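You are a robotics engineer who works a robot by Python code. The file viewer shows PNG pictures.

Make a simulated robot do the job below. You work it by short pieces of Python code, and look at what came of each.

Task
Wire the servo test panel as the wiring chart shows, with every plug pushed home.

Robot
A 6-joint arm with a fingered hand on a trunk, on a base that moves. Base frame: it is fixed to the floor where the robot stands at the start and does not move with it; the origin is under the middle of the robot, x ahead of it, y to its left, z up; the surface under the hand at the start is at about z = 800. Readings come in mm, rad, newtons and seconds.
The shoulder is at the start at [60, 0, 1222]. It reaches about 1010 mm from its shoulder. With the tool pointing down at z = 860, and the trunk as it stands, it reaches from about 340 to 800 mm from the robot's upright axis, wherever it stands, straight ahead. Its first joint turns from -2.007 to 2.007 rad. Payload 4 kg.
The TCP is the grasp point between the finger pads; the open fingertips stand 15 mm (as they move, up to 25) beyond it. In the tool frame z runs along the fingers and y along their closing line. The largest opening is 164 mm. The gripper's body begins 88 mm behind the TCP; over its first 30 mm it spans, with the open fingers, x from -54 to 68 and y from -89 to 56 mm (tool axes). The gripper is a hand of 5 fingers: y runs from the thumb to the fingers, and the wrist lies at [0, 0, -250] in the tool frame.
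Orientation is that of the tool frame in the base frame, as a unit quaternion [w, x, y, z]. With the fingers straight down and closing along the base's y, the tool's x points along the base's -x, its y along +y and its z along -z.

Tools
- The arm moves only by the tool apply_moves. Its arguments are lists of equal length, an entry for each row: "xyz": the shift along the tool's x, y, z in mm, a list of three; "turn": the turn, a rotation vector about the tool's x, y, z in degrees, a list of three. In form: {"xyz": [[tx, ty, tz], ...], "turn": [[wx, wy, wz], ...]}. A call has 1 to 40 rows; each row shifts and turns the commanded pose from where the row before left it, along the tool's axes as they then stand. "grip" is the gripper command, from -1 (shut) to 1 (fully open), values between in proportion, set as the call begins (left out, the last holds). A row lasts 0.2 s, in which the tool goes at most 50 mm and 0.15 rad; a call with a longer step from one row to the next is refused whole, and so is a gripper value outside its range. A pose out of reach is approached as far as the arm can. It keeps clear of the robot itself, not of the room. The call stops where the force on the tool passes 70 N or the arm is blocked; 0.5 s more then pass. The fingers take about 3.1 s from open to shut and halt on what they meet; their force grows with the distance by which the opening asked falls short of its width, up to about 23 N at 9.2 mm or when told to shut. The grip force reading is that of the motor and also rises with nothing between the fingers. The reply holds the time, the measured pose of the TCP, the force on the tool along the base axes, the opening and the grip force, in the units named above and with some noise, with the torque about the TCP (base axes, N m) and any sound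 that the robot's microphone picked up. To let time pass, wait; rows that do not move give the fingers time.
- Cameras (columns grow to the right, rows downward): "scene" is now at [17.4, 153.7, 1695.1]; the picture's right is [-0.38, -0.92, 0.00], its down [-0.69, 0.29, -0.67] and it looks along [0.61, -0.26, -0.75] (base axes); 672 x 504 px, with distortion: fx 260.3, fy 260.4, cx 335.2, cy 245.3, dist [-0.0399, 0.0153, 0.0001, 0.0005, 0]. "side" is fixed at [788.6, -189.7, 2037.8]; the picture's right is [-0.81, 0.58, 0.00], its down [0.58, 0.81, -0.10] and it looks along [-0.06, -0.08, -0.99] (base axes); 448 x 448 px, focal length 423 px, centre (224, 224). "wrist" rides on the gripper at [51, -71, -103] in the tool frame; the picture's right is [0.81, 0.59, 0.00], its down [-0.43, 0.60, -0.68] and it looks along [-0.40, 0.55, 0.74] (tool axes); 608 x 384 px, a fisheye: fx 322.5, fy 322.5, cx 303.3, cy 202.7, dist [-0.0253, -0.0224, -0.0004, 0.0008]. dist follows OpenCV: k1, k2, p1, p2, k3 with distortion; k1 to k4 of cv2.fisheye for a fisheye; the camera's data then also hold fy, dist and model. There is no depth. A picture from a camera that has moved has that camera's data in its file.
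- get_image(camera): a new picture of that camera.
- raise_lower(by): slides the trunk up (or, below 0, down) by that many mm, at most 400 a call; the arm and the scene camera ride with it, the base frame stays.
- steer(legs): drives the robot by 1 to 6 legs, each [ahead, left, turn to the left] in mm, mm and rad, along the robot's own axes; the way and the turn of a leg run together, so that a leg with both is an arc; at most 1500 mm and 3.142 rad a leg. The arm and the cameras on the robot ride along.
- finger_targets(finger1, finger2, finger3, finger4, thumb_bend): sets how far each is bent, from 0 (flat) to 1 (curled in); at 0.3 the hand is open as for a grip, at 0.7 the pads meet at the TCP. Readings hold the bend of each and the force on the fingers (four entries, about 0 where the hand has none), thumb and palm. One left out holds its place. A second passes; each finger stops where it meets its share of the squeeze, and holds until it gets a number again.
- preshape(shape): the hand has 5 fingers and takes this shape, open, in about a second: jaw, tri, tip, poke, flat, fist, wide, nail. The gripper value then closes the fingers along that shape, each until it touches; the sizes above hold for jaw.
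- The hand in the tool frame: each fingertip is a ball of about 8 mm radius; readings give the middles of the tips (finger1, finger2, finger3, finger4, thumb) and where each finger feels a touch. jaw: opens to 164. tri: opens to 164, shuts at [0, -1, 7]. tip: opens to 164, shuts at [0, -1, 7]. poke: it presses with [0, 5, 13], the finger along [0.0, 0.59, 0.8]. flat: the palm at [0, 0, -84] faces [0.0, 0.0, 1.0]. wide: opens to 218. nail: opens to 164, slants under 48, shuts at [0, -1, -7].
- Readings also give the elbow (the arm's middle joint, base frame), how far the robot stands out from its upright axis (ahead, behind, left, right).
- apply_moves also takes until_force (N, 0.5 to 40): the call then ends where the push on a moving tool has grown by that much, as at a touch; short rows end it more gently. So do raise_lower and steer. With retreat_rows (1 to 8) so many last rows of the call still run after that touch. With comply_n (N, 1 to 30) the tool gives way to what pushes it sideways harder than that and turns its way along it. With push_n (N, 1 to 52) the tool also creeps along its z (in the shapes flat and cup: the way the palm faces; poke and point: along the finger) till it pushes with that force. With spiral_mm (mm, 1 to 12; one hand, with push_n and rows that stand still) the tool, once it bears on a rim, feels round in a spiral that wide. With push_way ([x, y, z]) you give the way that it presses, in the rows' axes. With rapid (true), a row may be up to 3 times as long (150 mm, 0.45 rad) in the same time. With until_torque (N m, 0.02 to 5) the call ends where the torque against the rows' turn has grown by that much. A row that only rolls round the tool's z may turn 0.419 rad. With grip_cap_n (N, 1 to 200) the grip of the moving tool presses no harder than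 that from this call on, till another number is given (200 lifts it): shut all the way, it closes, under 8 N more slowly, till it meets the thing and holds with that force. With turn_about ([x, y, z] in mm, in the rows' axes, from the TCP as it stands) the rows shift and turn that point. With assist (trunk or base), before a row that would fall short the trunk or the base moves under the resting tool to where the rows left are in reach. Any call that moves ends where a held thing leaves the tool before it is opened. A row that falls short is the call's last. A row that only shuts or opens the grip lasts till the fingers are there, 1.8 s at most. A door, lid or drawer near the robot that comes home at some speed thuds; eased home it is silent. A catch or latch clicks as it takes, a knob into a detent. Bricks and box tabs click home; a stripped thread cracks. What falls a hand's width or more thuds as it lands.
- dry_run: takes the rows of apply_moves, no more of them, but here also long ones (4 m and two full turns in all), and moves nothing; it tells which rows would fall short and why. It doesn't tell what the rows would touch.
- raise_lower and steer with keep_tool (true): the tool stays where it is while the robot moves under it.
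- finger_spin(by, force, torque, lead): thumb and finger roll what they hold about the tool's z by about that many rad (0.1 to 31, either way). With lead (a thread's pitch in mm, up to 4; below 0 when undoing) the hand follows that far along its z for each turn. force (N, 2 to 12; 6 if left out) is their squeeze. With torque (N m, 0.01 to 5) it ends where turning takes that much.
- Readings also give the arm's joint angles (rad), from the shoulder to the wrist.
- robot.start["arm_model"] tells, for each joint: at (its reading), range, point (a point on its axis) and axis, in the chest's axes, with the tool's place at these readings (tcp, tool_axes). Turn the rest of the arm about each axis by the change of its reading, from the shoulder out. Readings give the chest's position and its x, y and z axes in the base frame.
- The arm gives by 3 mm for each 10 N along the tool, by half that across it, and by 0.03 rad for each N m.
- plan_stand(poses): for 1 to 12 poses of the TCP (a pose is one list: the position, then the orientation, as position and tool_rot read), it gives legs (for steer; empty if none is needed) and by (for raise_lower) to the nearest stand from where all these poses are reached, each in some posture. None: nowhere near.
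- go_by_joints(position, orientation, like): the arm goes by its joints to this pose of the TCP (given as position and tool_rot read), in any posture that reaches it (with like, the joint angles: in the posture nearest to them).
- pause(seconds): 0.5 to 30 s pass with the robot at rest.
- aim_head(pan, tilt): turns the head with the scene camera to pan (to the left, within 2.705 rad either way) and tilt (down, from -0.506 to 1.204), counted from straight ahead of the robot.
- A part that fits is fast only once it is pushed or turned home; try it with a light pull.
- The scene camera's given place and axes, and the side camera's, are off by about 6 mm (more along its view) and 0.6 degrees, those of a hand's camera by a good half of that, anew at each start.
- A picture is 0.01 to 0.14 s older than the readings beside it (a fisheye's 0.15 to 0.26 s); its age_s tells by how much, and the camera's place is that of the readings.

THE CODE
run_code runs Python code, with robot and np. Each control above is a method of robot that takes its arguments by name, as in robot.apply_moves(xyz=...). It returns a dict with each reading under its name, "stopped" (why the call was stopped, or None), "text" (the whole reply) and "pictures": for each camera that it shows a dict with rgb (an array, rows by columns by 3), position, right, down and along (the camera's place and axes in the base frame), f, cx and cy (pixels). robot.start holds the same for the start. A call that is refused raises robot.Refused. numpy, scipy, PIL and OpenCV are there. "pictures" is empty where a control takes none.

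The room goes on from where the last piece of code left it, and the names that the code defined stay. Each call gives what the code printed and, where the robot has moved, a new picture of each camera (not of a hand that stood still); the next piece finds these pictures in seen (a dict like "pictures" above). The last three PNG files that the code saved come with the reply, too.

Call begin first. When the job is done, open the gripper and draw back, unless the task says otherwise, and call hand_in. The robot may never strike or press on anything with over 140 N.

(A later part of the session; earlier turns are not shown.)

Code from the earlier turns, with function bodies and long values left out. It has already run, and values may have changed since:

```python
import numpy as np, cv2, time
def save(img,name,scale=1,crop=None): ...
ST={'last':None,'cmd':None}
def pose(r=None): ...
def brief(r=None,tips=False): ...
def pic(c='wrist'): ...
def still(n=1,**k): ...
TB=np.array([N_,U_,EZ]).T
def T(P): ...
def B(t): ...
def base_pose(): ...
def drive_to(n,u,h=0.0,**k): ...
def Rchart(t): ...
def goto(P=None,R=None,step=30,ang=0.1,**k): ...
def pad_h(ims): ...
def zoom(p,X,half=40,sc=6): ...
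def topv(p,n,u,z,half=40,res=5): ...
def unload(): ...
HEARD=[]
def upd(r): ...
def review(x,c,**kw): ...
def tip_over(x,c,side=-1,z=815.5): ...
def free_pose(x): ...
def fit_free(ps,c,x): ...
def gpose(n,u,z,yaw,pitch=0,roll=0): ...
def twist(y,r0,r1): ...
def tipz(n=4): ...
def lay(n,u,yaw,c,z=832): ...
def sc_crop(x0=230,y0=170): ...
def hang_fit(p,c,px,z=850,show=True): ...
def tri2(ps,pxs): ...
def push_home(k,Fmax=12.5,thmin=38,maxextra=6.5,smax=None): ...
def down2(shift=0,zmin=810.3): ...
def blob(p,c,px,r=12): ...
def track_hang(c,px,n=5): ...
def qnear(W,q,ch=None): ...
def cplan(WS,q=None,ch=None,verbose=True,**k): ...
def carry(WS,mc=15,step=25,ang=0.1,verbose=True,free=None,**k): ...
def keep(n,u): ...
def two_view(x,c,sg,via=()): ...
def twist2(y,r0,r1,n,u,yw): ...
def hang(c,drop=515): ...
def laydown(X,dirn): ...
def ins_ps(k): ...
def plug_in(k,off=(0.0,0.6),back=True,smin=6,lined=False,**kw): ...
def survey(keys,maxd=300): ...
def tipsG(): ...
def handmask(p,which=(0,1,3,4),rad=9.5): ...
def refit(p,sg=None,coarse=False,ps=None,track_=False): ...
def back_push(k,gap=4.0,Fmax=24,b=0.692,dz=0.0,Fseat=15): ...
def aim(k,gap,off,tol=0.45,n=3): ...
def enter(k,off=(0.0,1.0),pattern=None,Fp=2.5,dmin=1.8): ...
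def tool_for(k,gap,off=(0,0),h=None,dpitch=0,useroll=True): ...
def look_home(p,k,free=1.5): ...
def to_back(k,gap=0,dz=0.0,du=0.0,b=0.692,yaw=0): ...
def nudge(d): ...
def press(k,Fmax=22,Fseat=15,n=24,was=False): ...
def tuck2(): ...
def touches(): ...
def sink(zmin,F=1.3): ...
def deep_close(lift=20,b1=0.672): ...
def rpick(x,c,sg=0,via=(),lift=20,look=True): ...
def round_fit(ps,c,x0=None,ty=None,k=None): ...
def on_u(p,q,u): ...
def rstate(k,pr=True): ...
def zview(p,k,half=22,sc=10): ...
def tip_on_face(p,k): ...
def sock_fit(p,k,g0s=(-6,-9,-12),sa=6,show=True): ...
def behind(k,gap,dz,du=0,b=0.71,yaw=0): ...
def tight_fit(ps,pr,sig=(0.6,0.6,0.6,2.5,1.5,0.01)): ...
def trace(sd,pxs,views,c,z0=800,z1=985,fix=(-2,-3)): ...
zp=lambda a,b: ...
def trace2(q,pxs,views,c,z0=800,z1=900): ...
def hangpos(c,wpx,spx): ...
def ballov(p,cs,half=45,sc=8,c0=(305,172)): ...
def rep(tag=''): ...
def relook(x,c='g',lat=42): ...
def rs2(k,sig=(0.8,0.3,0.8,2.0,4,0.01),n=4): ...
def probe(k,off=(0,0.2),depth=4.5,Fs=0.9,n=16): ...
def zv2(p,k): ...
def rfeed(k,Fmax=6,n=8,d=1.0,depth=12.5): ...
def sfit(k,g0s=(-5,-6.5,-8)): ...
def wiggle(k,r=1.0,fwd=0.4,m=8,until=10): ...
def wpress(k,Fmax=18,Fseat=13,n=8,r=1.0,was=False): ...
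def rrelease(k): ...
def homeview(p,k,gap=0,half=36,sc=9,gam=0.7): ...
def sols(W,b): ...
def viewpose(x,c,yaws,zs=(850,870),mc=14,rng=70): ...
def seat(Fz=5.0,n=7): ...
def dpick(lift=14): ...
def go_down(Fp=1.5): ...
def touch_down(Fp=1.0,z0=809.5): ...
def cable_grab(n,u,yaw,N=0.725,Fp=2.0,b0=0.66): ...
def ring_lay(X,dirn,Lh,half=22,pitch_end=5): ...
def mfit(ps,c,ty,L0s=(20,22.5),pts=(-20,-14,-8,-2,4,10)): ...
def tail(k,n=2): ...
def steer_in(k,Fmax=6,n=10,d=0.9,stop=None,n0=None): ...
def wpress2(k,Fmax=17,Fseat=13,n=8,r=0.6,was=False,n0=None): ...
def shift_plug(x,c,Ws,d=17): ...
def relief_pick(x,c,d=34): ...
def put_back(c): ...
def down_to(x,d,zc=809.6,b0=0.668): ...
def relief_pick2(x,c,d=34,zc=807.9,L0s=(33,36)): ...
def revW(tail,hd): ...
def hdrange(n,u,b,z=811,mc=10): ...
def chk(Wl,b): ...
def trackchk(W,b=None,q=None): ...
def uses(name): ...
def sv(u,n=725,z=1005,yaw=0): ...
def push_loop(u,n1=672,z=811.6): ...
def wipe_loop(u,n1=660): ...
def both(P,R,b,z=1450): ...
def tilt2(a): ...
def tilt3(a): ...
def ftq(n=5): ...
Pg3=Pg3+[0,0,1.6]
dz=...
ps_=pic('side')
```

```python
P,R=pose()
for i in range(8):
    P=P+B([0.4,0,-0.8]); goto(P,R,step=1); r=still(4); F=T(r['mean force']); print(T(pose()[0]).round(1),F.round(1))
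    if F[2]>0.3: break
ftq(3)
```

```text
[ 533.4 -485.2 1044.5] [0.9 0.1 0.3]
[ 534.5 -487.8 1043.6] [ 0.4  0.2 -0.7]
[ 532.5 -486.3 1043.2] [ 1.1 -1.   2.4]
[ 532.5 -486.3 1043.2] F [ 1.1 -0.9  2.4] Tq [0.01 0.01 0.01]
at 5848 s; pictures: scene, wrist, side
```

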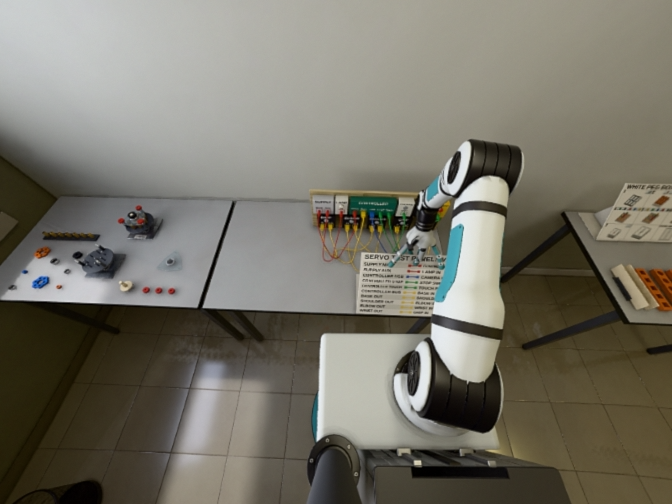

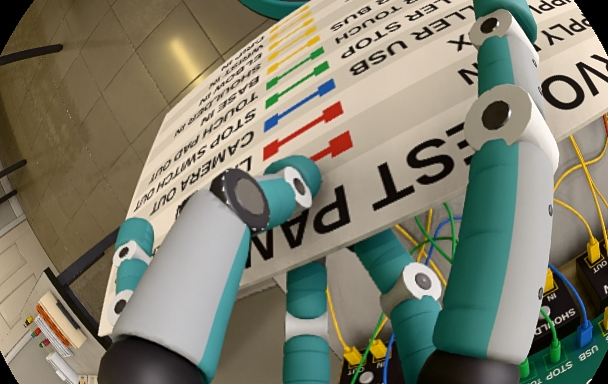

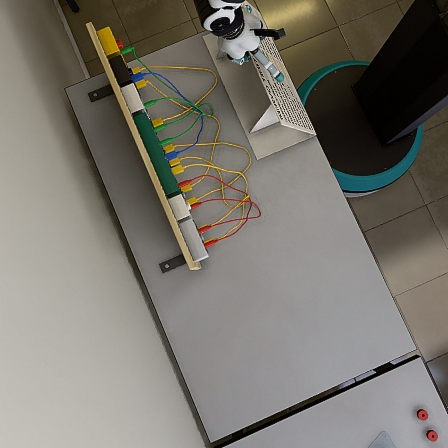

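```python
P,R=pose(); still(1,grip=46/82-1); still(5); brief()
r=goto(P-R[:,2]*90,R,step=8,until_force=4); print(r['stopped']); brief()
ps_=pic('side'); save(topv(ps_,520,-470,803,half=240,res=1.8),'a.png')
Rp=Rchart(0)
for b in [(17,-372),(-30,-470),(-80,-470),(-50,-400)]:
    print(b,[both(B([n,-481,z]),Rp,b)[:1] for n,z in ((310,1130),(310,845),(345,842),(545,842))])
```

```text
t 5851.2 pos [419.2, -586.6, 1043.3] F [-1.0, 0.1, -0.5] T [0.03, -0.01, 0.02] w 45.9 gf 0.0 stop None q [0.218, 1.016, 0.0, 1.585, -0.103, 0.922, -0.112]
  + ['mean force: [0.05, 0.0, -0.16]', "joints allow a turn about the tool's z of: [3.142, -2.793]"]
None
t 5855.2 pos [452.7, -594.7, 1123.0] F [0.3, 0.4, -0.5] T [0.01, -0.02, 0.04] w 45.9 gf 0.0 stop None q [0.211, 0.904, 0.0, 1.524, -0.089, 1.091, -0.126]
  + ["joints allow a turn about the tool's z of: [3.142, -2.793]"]
(17, -372) [[(-0.08, [0.44, 0.33, 2.64, -0.0, 0.17, -0.43])], [(-0.28, [0.44, 1.35, 2.12, -3.14, 0.33, 2.7])], [(-0.28, [0.39, 1.34, 2.05, -3.14, 0.25, 2.76])], [(1.03, [0.23, 1.38, 1.53, -0.0, 0.22, -0.23])]]
(-30, -470) [[(-0.01, [0.04, 0.36, 2.58, 0.0, 0.21, -0.04])], [(-0.28, [0.04, 1.34, 2.08, 3.14, 0.27, 3.1])], [(-0.28, [0.03, 1.33, 2.0, 3.14, 0.18, 3.11])], [(1.1, [0.02, 1.42, 1.41, 0.0, 0.31, -0.02])]]
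(-80, -470) [[(0.13, [0.03, 0.42, 2.43, 0.0, 0.29, -0.03])], [(-0.28, [0.03, 1.32, 1.97, 3.14, 0.15, 3.11])], [(-0.28, [0.03, 1.33, 1.88, 3.14, 0.06, 3.11])], [(0.96, [0.02, 1.49, 1.2, 0.0, 0.45, -0.02])]]
(-50, -400) [[(0.07, [0.26, 0.39, 2.49, -0.0, 0.26, -0.26])], [(-0.28, [0.26, 1.32, 2.01, -3.14, 0.19, 2.88])], [(-0.28, [0.24, 1.33, 1.93, -3.14, 0.11, 2.9])], [(1.03, [0.15, 1.46, 1.3, -0.0, 0.38, -0.15])]]
at 5855 s; pictures: scene, wrist, side, a.png
```

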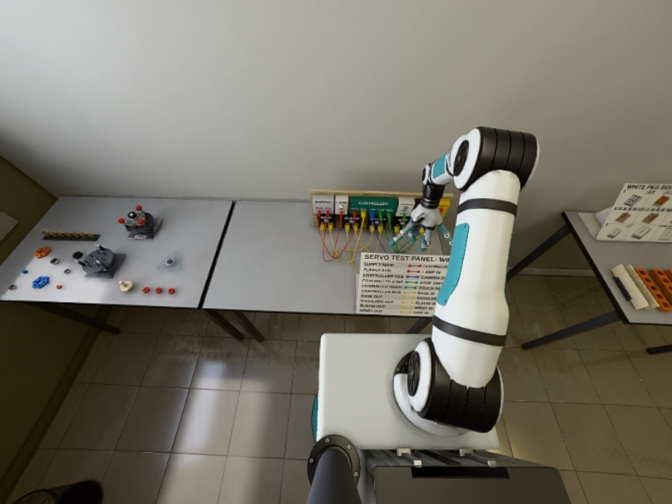

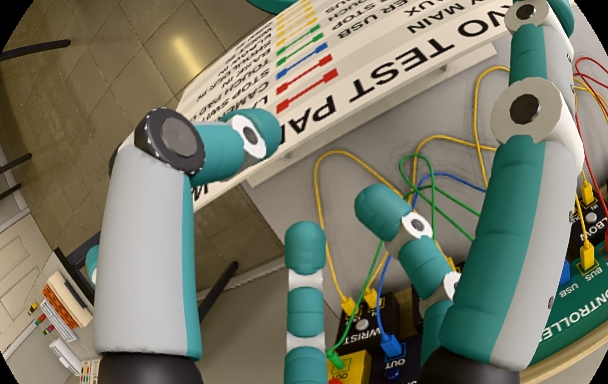

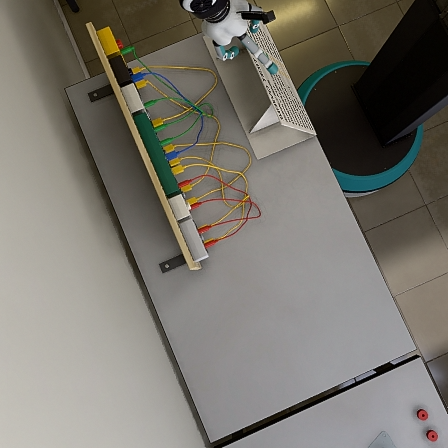

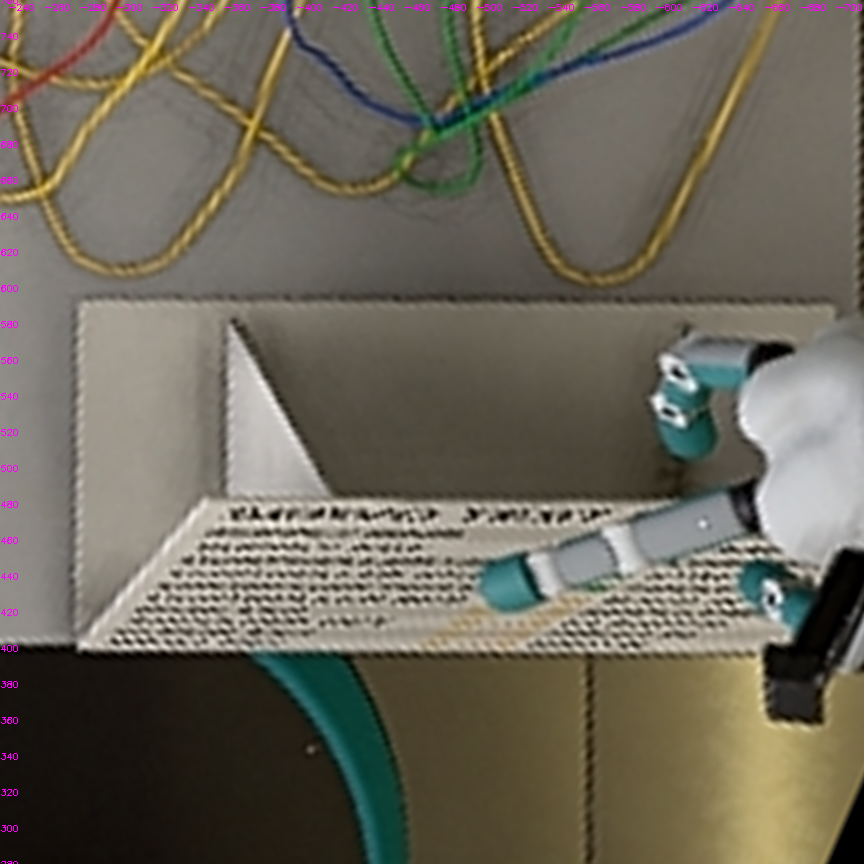

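```python
goto(B([520,-480,1200]),Rchart(8),step=15,ang=0.06); drive_to(-110,-372); drive_to(-110,-472); print(T(pose()[0]))
goto(B([310,-475,1200]),Rchart(0),step=15,ang=0.06); upd(robot.preshape(shape='jaw')); still(1,grip=1); still(4)
r=upd(robot.raise_lower(by=-190)); brief(tips=True); print(T(pose()[0]),T(ST['last']['chest position']))
zt=ST['last']['chest position'][2]
print([both(B([n,-475,z]),Rchart(0),base_pose()[0],zt)[:1] for n,z in ((310,930),(310,840),(345,840),(545,840))])
```

```text
base (array([-114.52, -373.28]), np.float64(0.00109649969961223)) None
base (array([-108.4 , -476.07]), np.float64(-0.004218440250136707)) None
[ 392.38 -596.78 1202.1 ]
t 5869.3 pos [205.9, -529.6, 1011.4] F [-0.8, -1.1, -0.6] T [0.03, -0.03, 0.02] w 163.6 gf 0.1 stop None q [-0.007, 0.251, 0.0, 2.368, -0.005, 0.522, 0.01]
  bend [0.3, 0.3, 0.3, 0.3, 0.3] ff [0.1, 0.0, 0.1, 0.1, 0.0, 0.1] tips [[86.3, -27.3, 6.0], [52.9, 73.1, 6.6], [-52.5, 73.1, 6.0], [-85.4, -28.1, 7.0], [0.7, -90.5, 5.5]]
[ 312.03 -474.88 1011.4 ] [-109.73 -475.12 1261.7 ]
[[(0.23, [-0.0, 0.5, 2.34, 0.0, 0.31, -0.0])], [(0.32, [-0.0, 0.78, 2.25, 0.0, 0.12, -0.0])], [(0.42, [-0.0, 0.8, 2.15, 0.0, 0.19, -0.0])], [(0.79, [-0.0, 1.07, 1.45, 0.0, 0.62, 0.0])]]
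at 5869 s; pictures: scene, wrist, side
```

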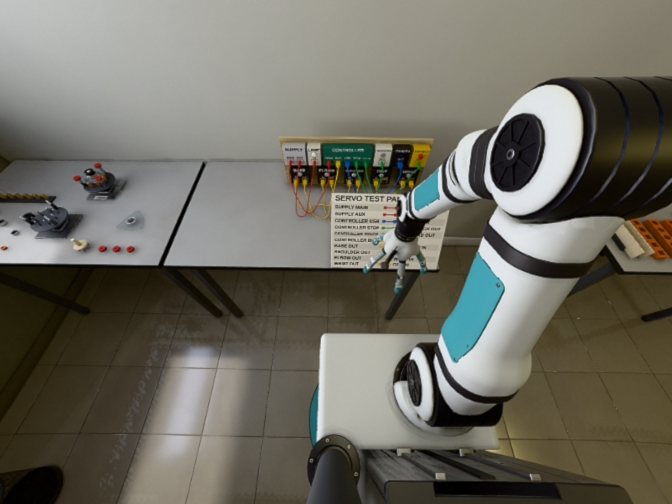

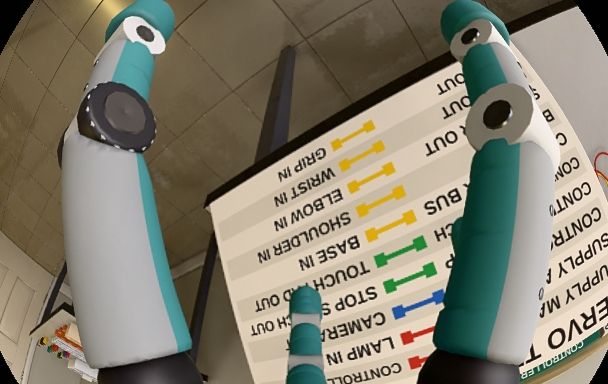

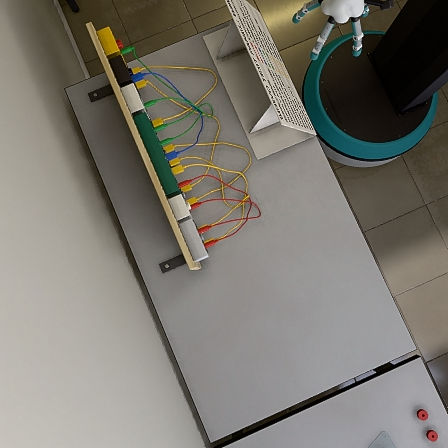

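```python
Rp=Rchart(0); goto(B([318,-475,842]),Rp,step=12,until_force=4); print(T(pose()[0]))
def cpush(n1,u=-475,st=15):
    while T(pose()[0])[0]<n1-2:
        n=min(T(pose()[0])[0]+st,n1); r=goto(B([n,u,842]),Rp,step=3,until_force=6); s=r['stopped']; r=still(3); F=T(r['mean force']); print(T(pose()[0]).round(1),F.round(1),r['finger forces'][1:3],s or '')
        if s or np.abs(F).max()>6: return False
    return True
cpush(400); save(topv(pic('side'),640,-450,803,half=260,res=1.8),'a.png')
```

```text
[ 319.41 -475.45  838.9 ]
[ 334.3 -473.6  841.5] [-0.7 -0.   0.9] [0.0, 1.0] 
[ 349.  -476.5  842.5] [-1.2  0.1  0.9] [1.1, 0.1] 
[ 365.8 -473.3  841.7] [-1.4 -0.   1.3] [0.0, 1.7] 
[ 379.5 -476.4  840.6] [-1.7 -0.1  1.4] [1.5, 0.0] 
[ 394.8 -473.5  842.4] [-0.9  0.1  1. ] [0.2, 1.0] 
[ 400.8 -474.9  842.3] [-1.3  0.1  1.3] [1.2, 0.0]
at 5891 s; pictures: scene, wrist, side, a.png
```

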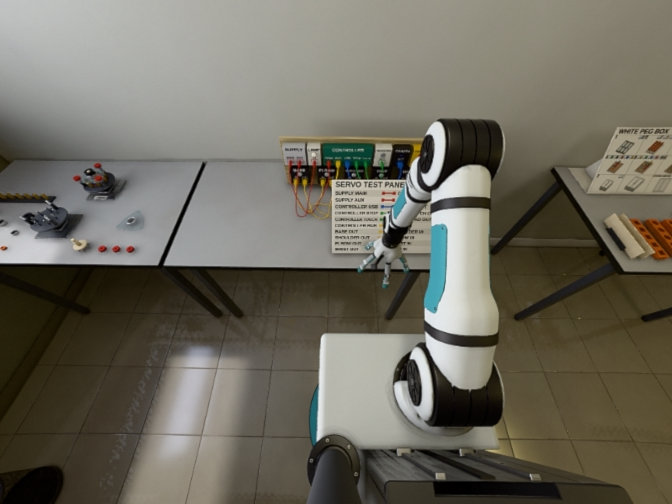

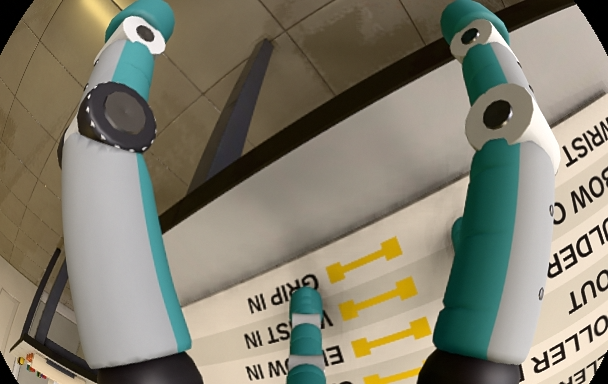

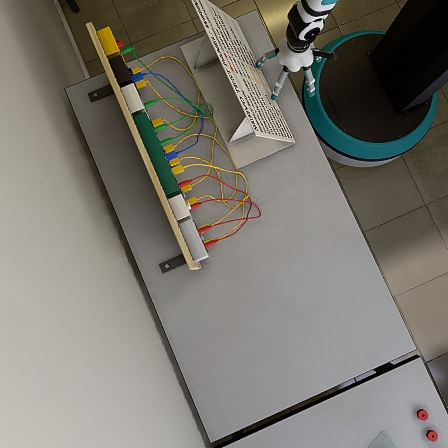

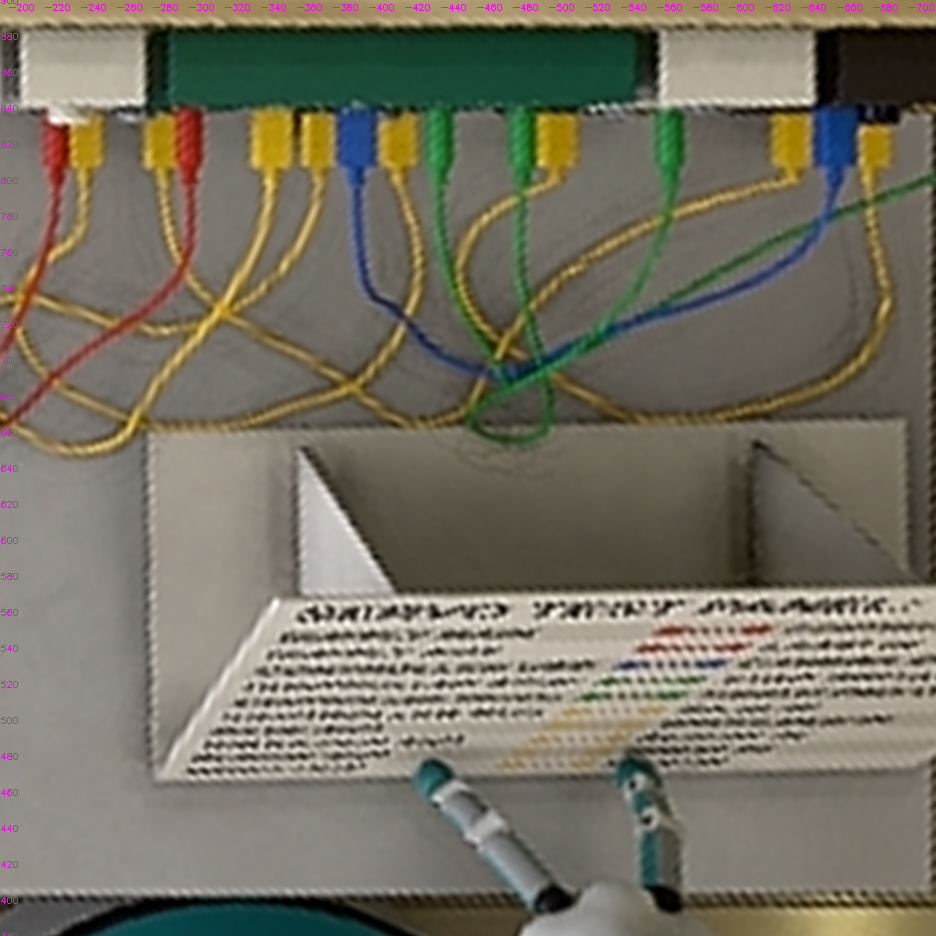

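```python
cpush(470); save(topv(pic('side'),680,-450,803,half=260,res=1.8),'a.png')
```

```text
[ 416.3 -475.   840.4] [-1.5  0.2  1.2] [1.4, 0.3] 
[ 431.9 -475.3  842. ] [-1.9  0.2  0.5] [0.9, 0.7] 
[ 448.2 -476.5  841.9] [-0.9  0.   0.6] [0.5, 0.1] 
[ 462.3 -472.1  840.5] [-1.2  0.1  1.2] [0.0, 1.4] 
[ 469.  -475.8  839. ] [-1.3  0.4  1.5] [0.0, 1.8]
at 5903 s; pictures: scene, wrist, side, a.png
```

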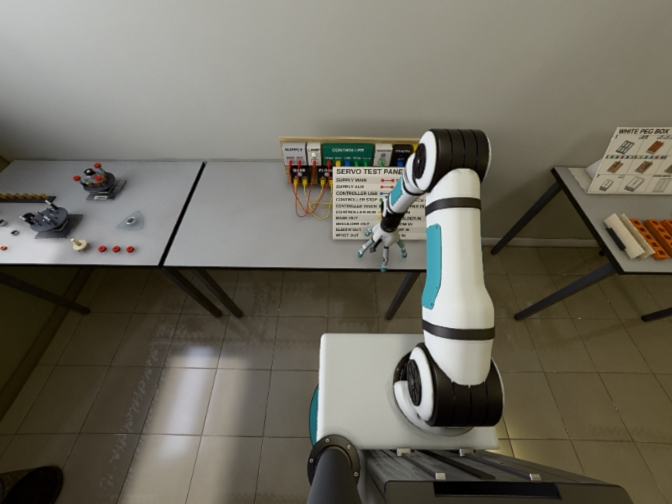

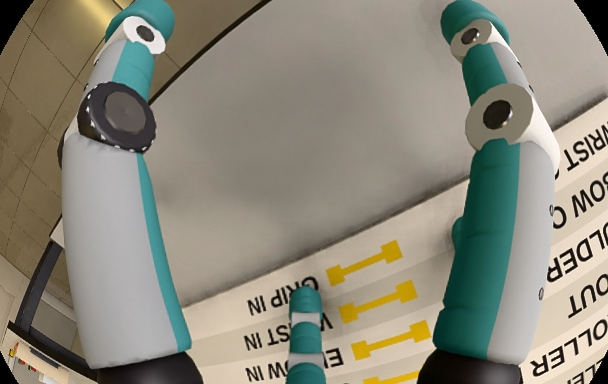

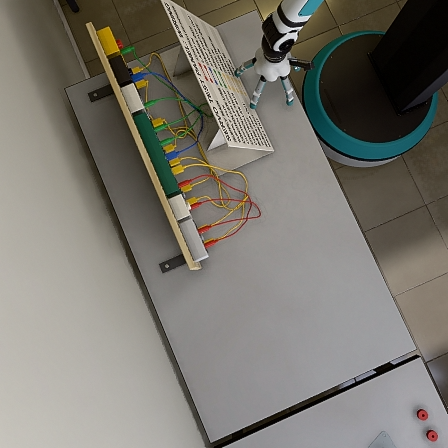

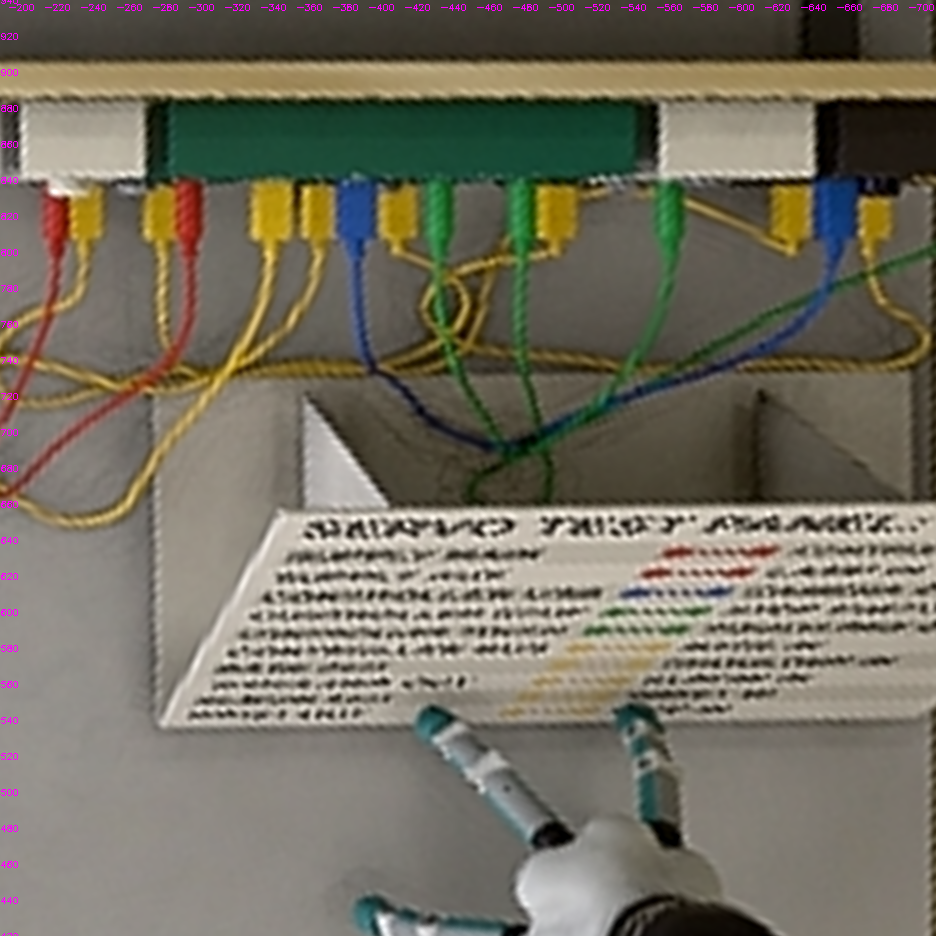

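```python
ok=True
for n,u in ((485,-472),(500,-469),(515,-466),(532,-464)):
    if ok: ok=cpush(n,u=u,st=18)
save(topv(pic('side'),700,-450,803,half=280,res=1.8),'a.png')
```

```text
[ 485.1 -472.3  841.9] [-1.1 -0.3  0.9] [0.0, 1.9] 
[ 500.  -468.2  842. ] [-1.1 -0.   1.6] [0.0, 1.9] 
[ 515.7 -465.8  841. ] [-0.3  0.1 -0. ] [0.1, 0.2] 
[ 532.3 -464.6  842. ] [-1.2 -0.5  0.9] [1.0, 0.3]
at 5913 s; pictures: scene, wrist, side, a.png
```

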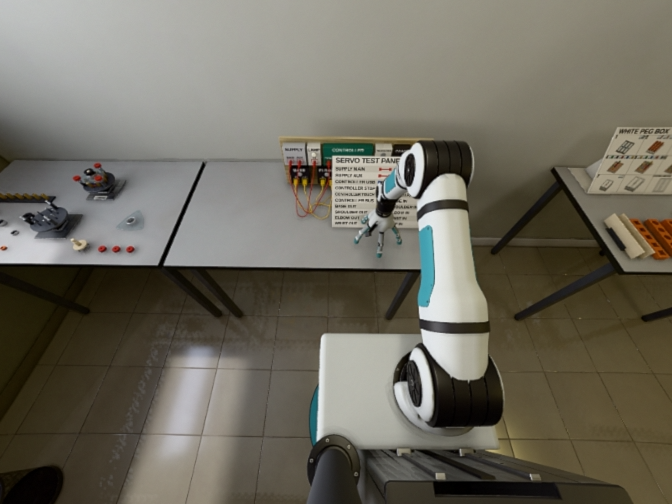

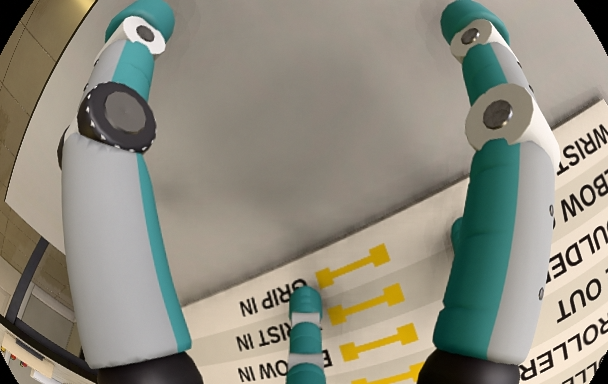

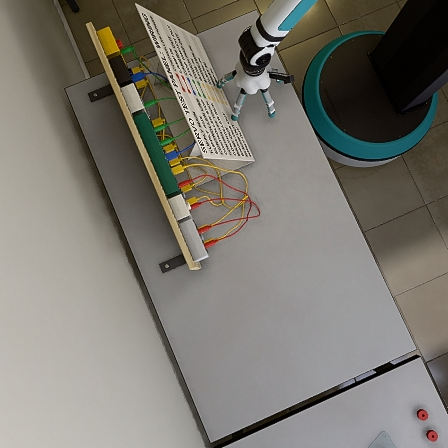

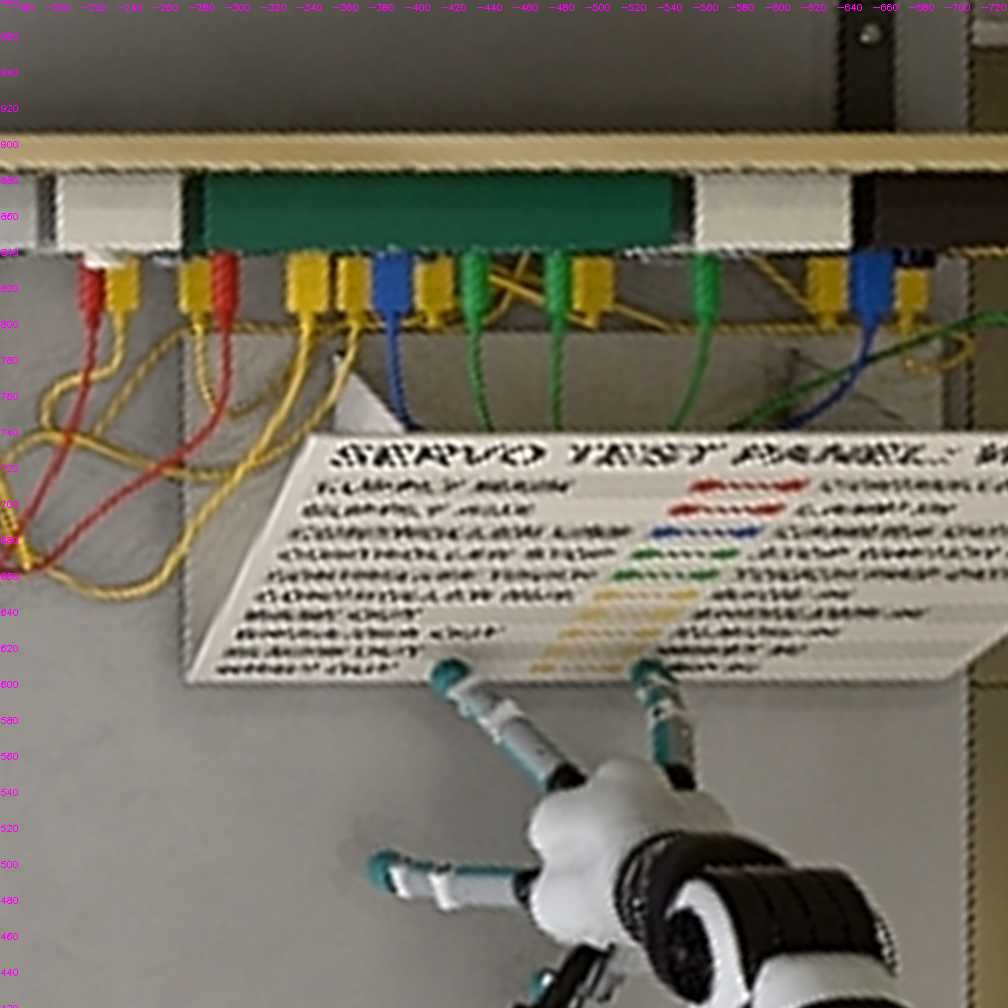

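```python
NH=len(HEARD); goto(B([490,-464,860]),Rp,step=6); goto(B([400,-464,1000]),Rp,step=15); sA=pic('side')
upd(robot.pause(seconds=30)); sB=pic('side'); print(HEARD[-3:])
a=topv(robot.start['pictures']['side'],700,-470,803,half=250,res=1.3); b=topv(sA,700,-470,803,half=250,res=1.3); c_=topv(sB,700,-470,803,half=250,res=1.3)
save(pad_h([a,b,c_]),'a.png')
save(np.vstack([topv(q,820,-380,860,half=330,res=2.2)[600:900] for q in (ps_,sB)]),'b.png')
```

```text
[(5128.7, 'heard: snap'), (5384.1, 'heard: snap'), (5563.2, 'heard: snap')]
at 5947 s; pictures: scene, wrist, side, a.png, b.png
```

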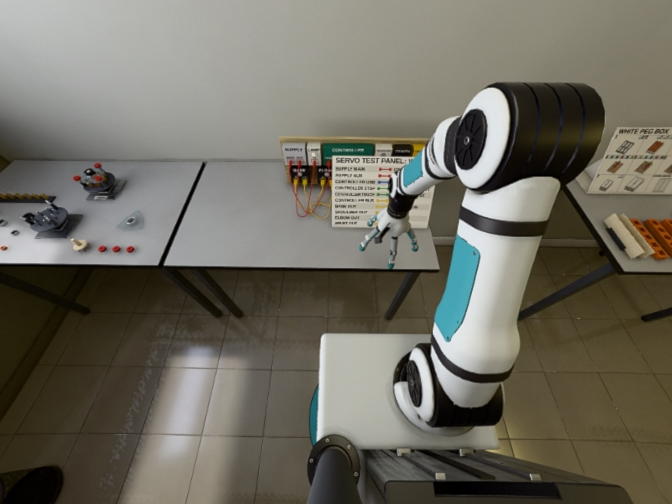

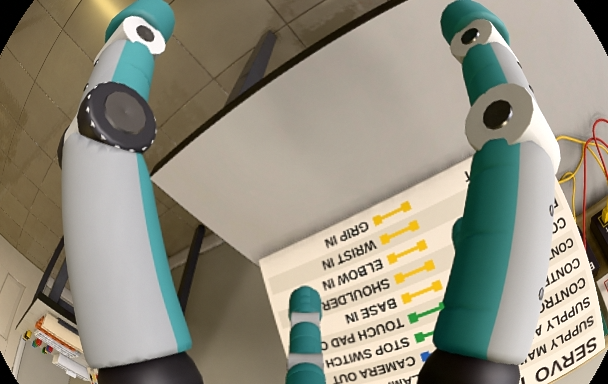

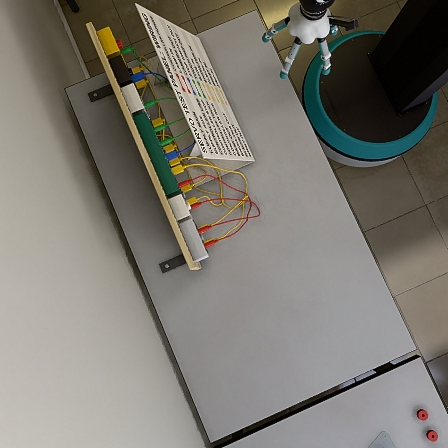

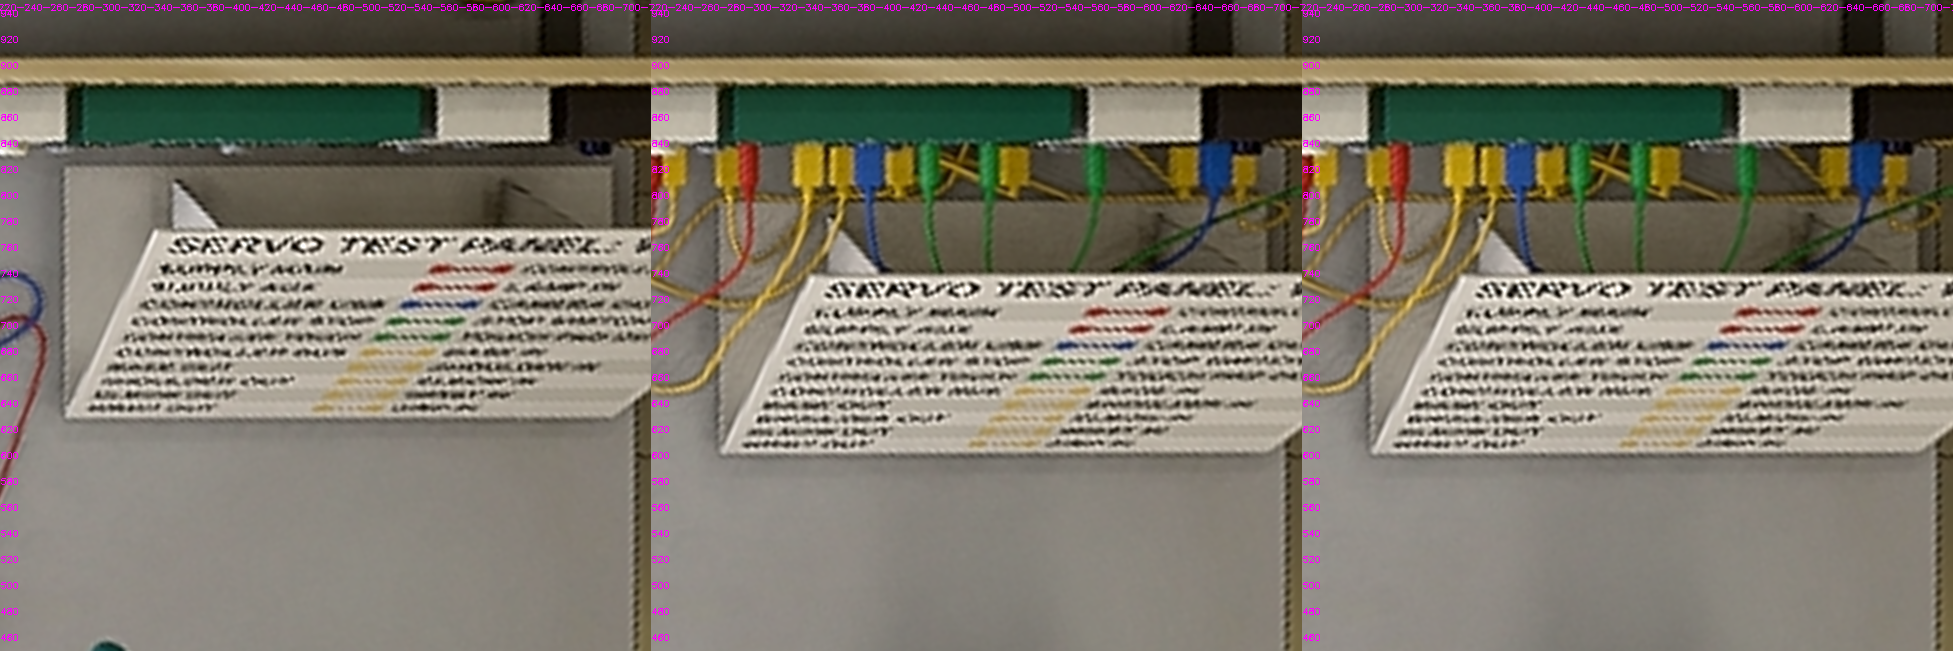

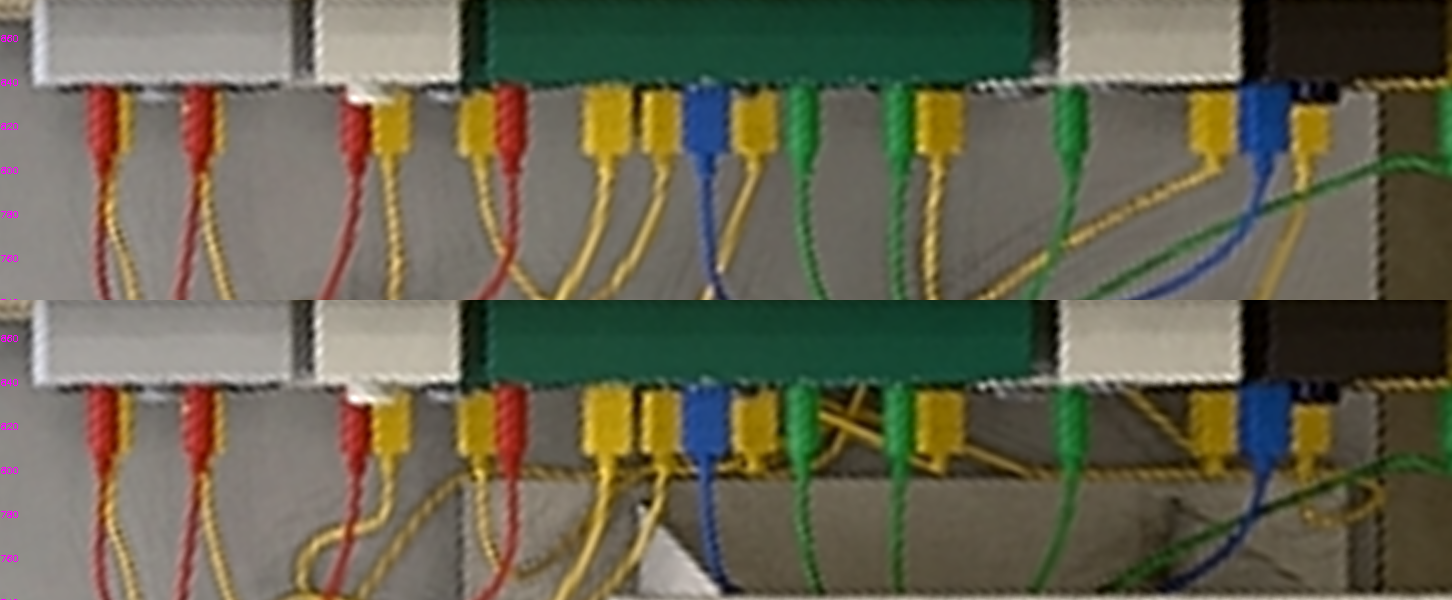

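```python
goto(B([340,-464,1030]),Rp,step=15); q1=pic('scene'); q0=robot.start['pictures']['scene']
save(pad_h([topv(q,720,780,803,half=400,res=1.0) for q in (q0,q1)]),'a.png'); brief()
```

```text
t 5948.9 pos [236.5, -522.7, 1032.6] F [0.0, -0.4, -0.1] T [-0.02, -0.01, 0.02] w 164.0 gf 0.0 stop None q [-0.037, 0.26, 0.0, 2.274, 0.002, 0.609, 0.037]
  + ["joints allow a turn about the tool's z of: [2.967, -2.967]"]
at 5949 s; pictures: scene, wrist, side, a.png
```

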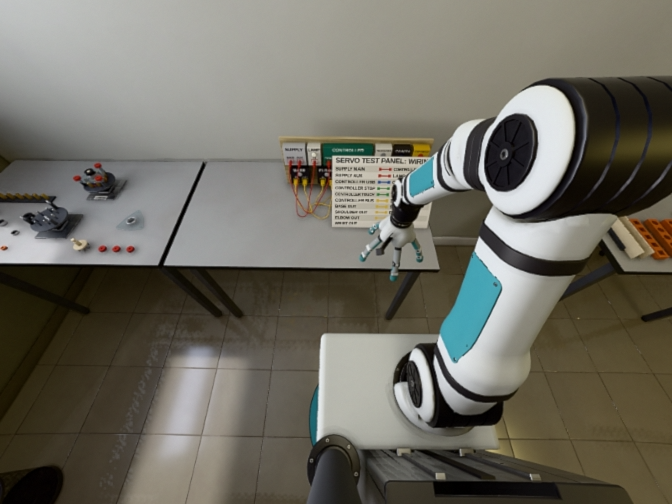

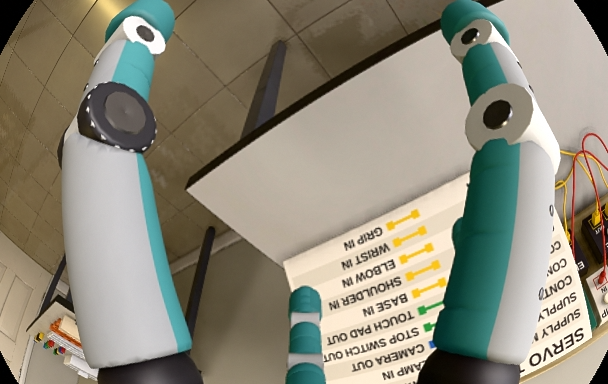

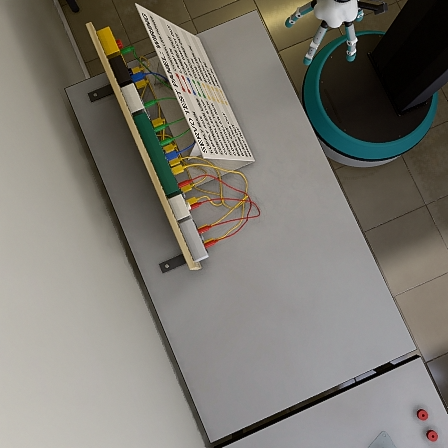

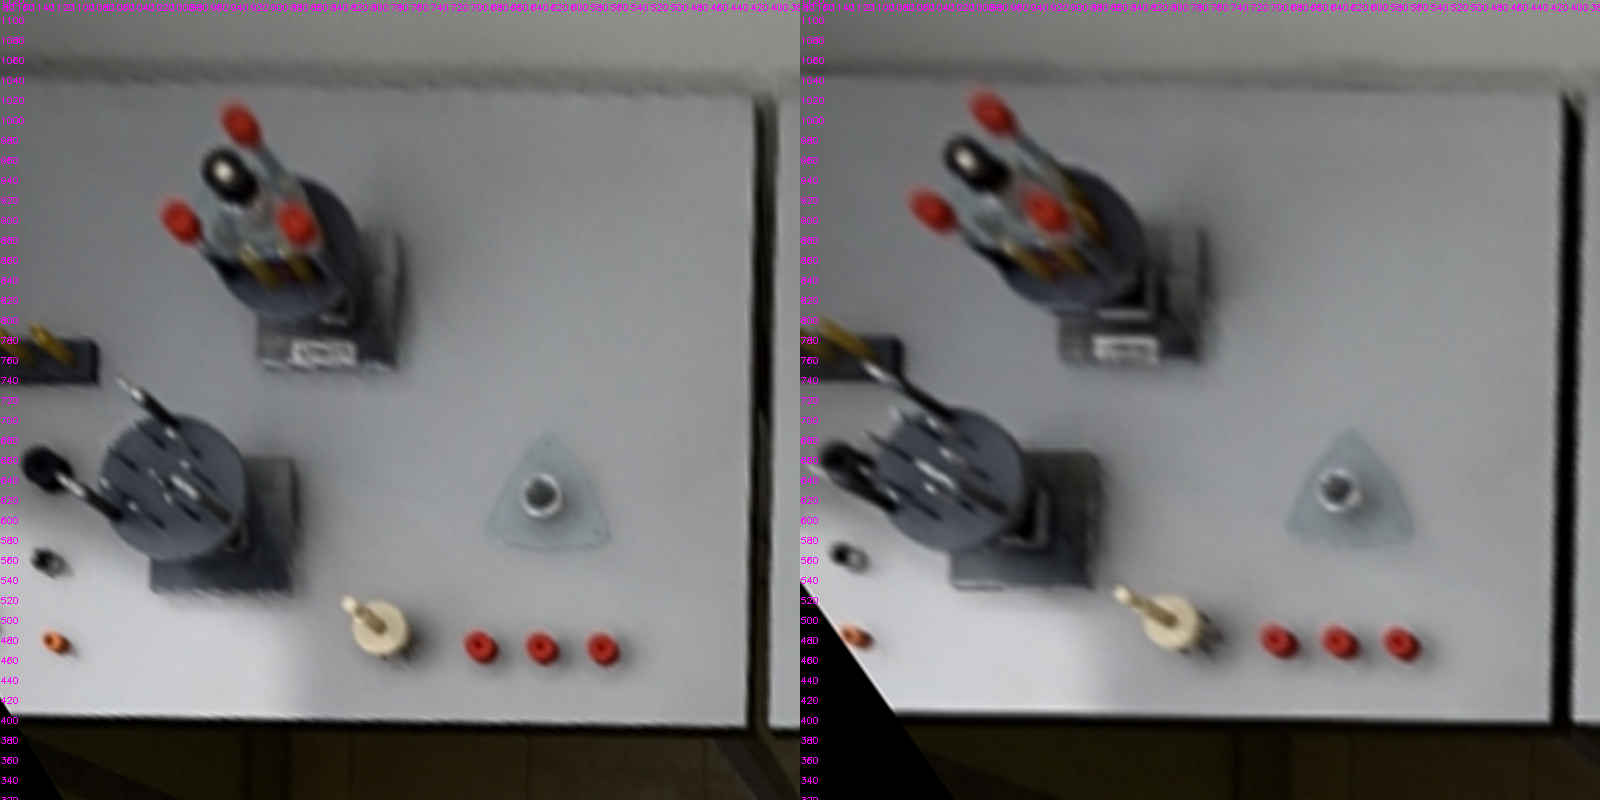

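Request:
hand_in()

```text
Handed in.
```

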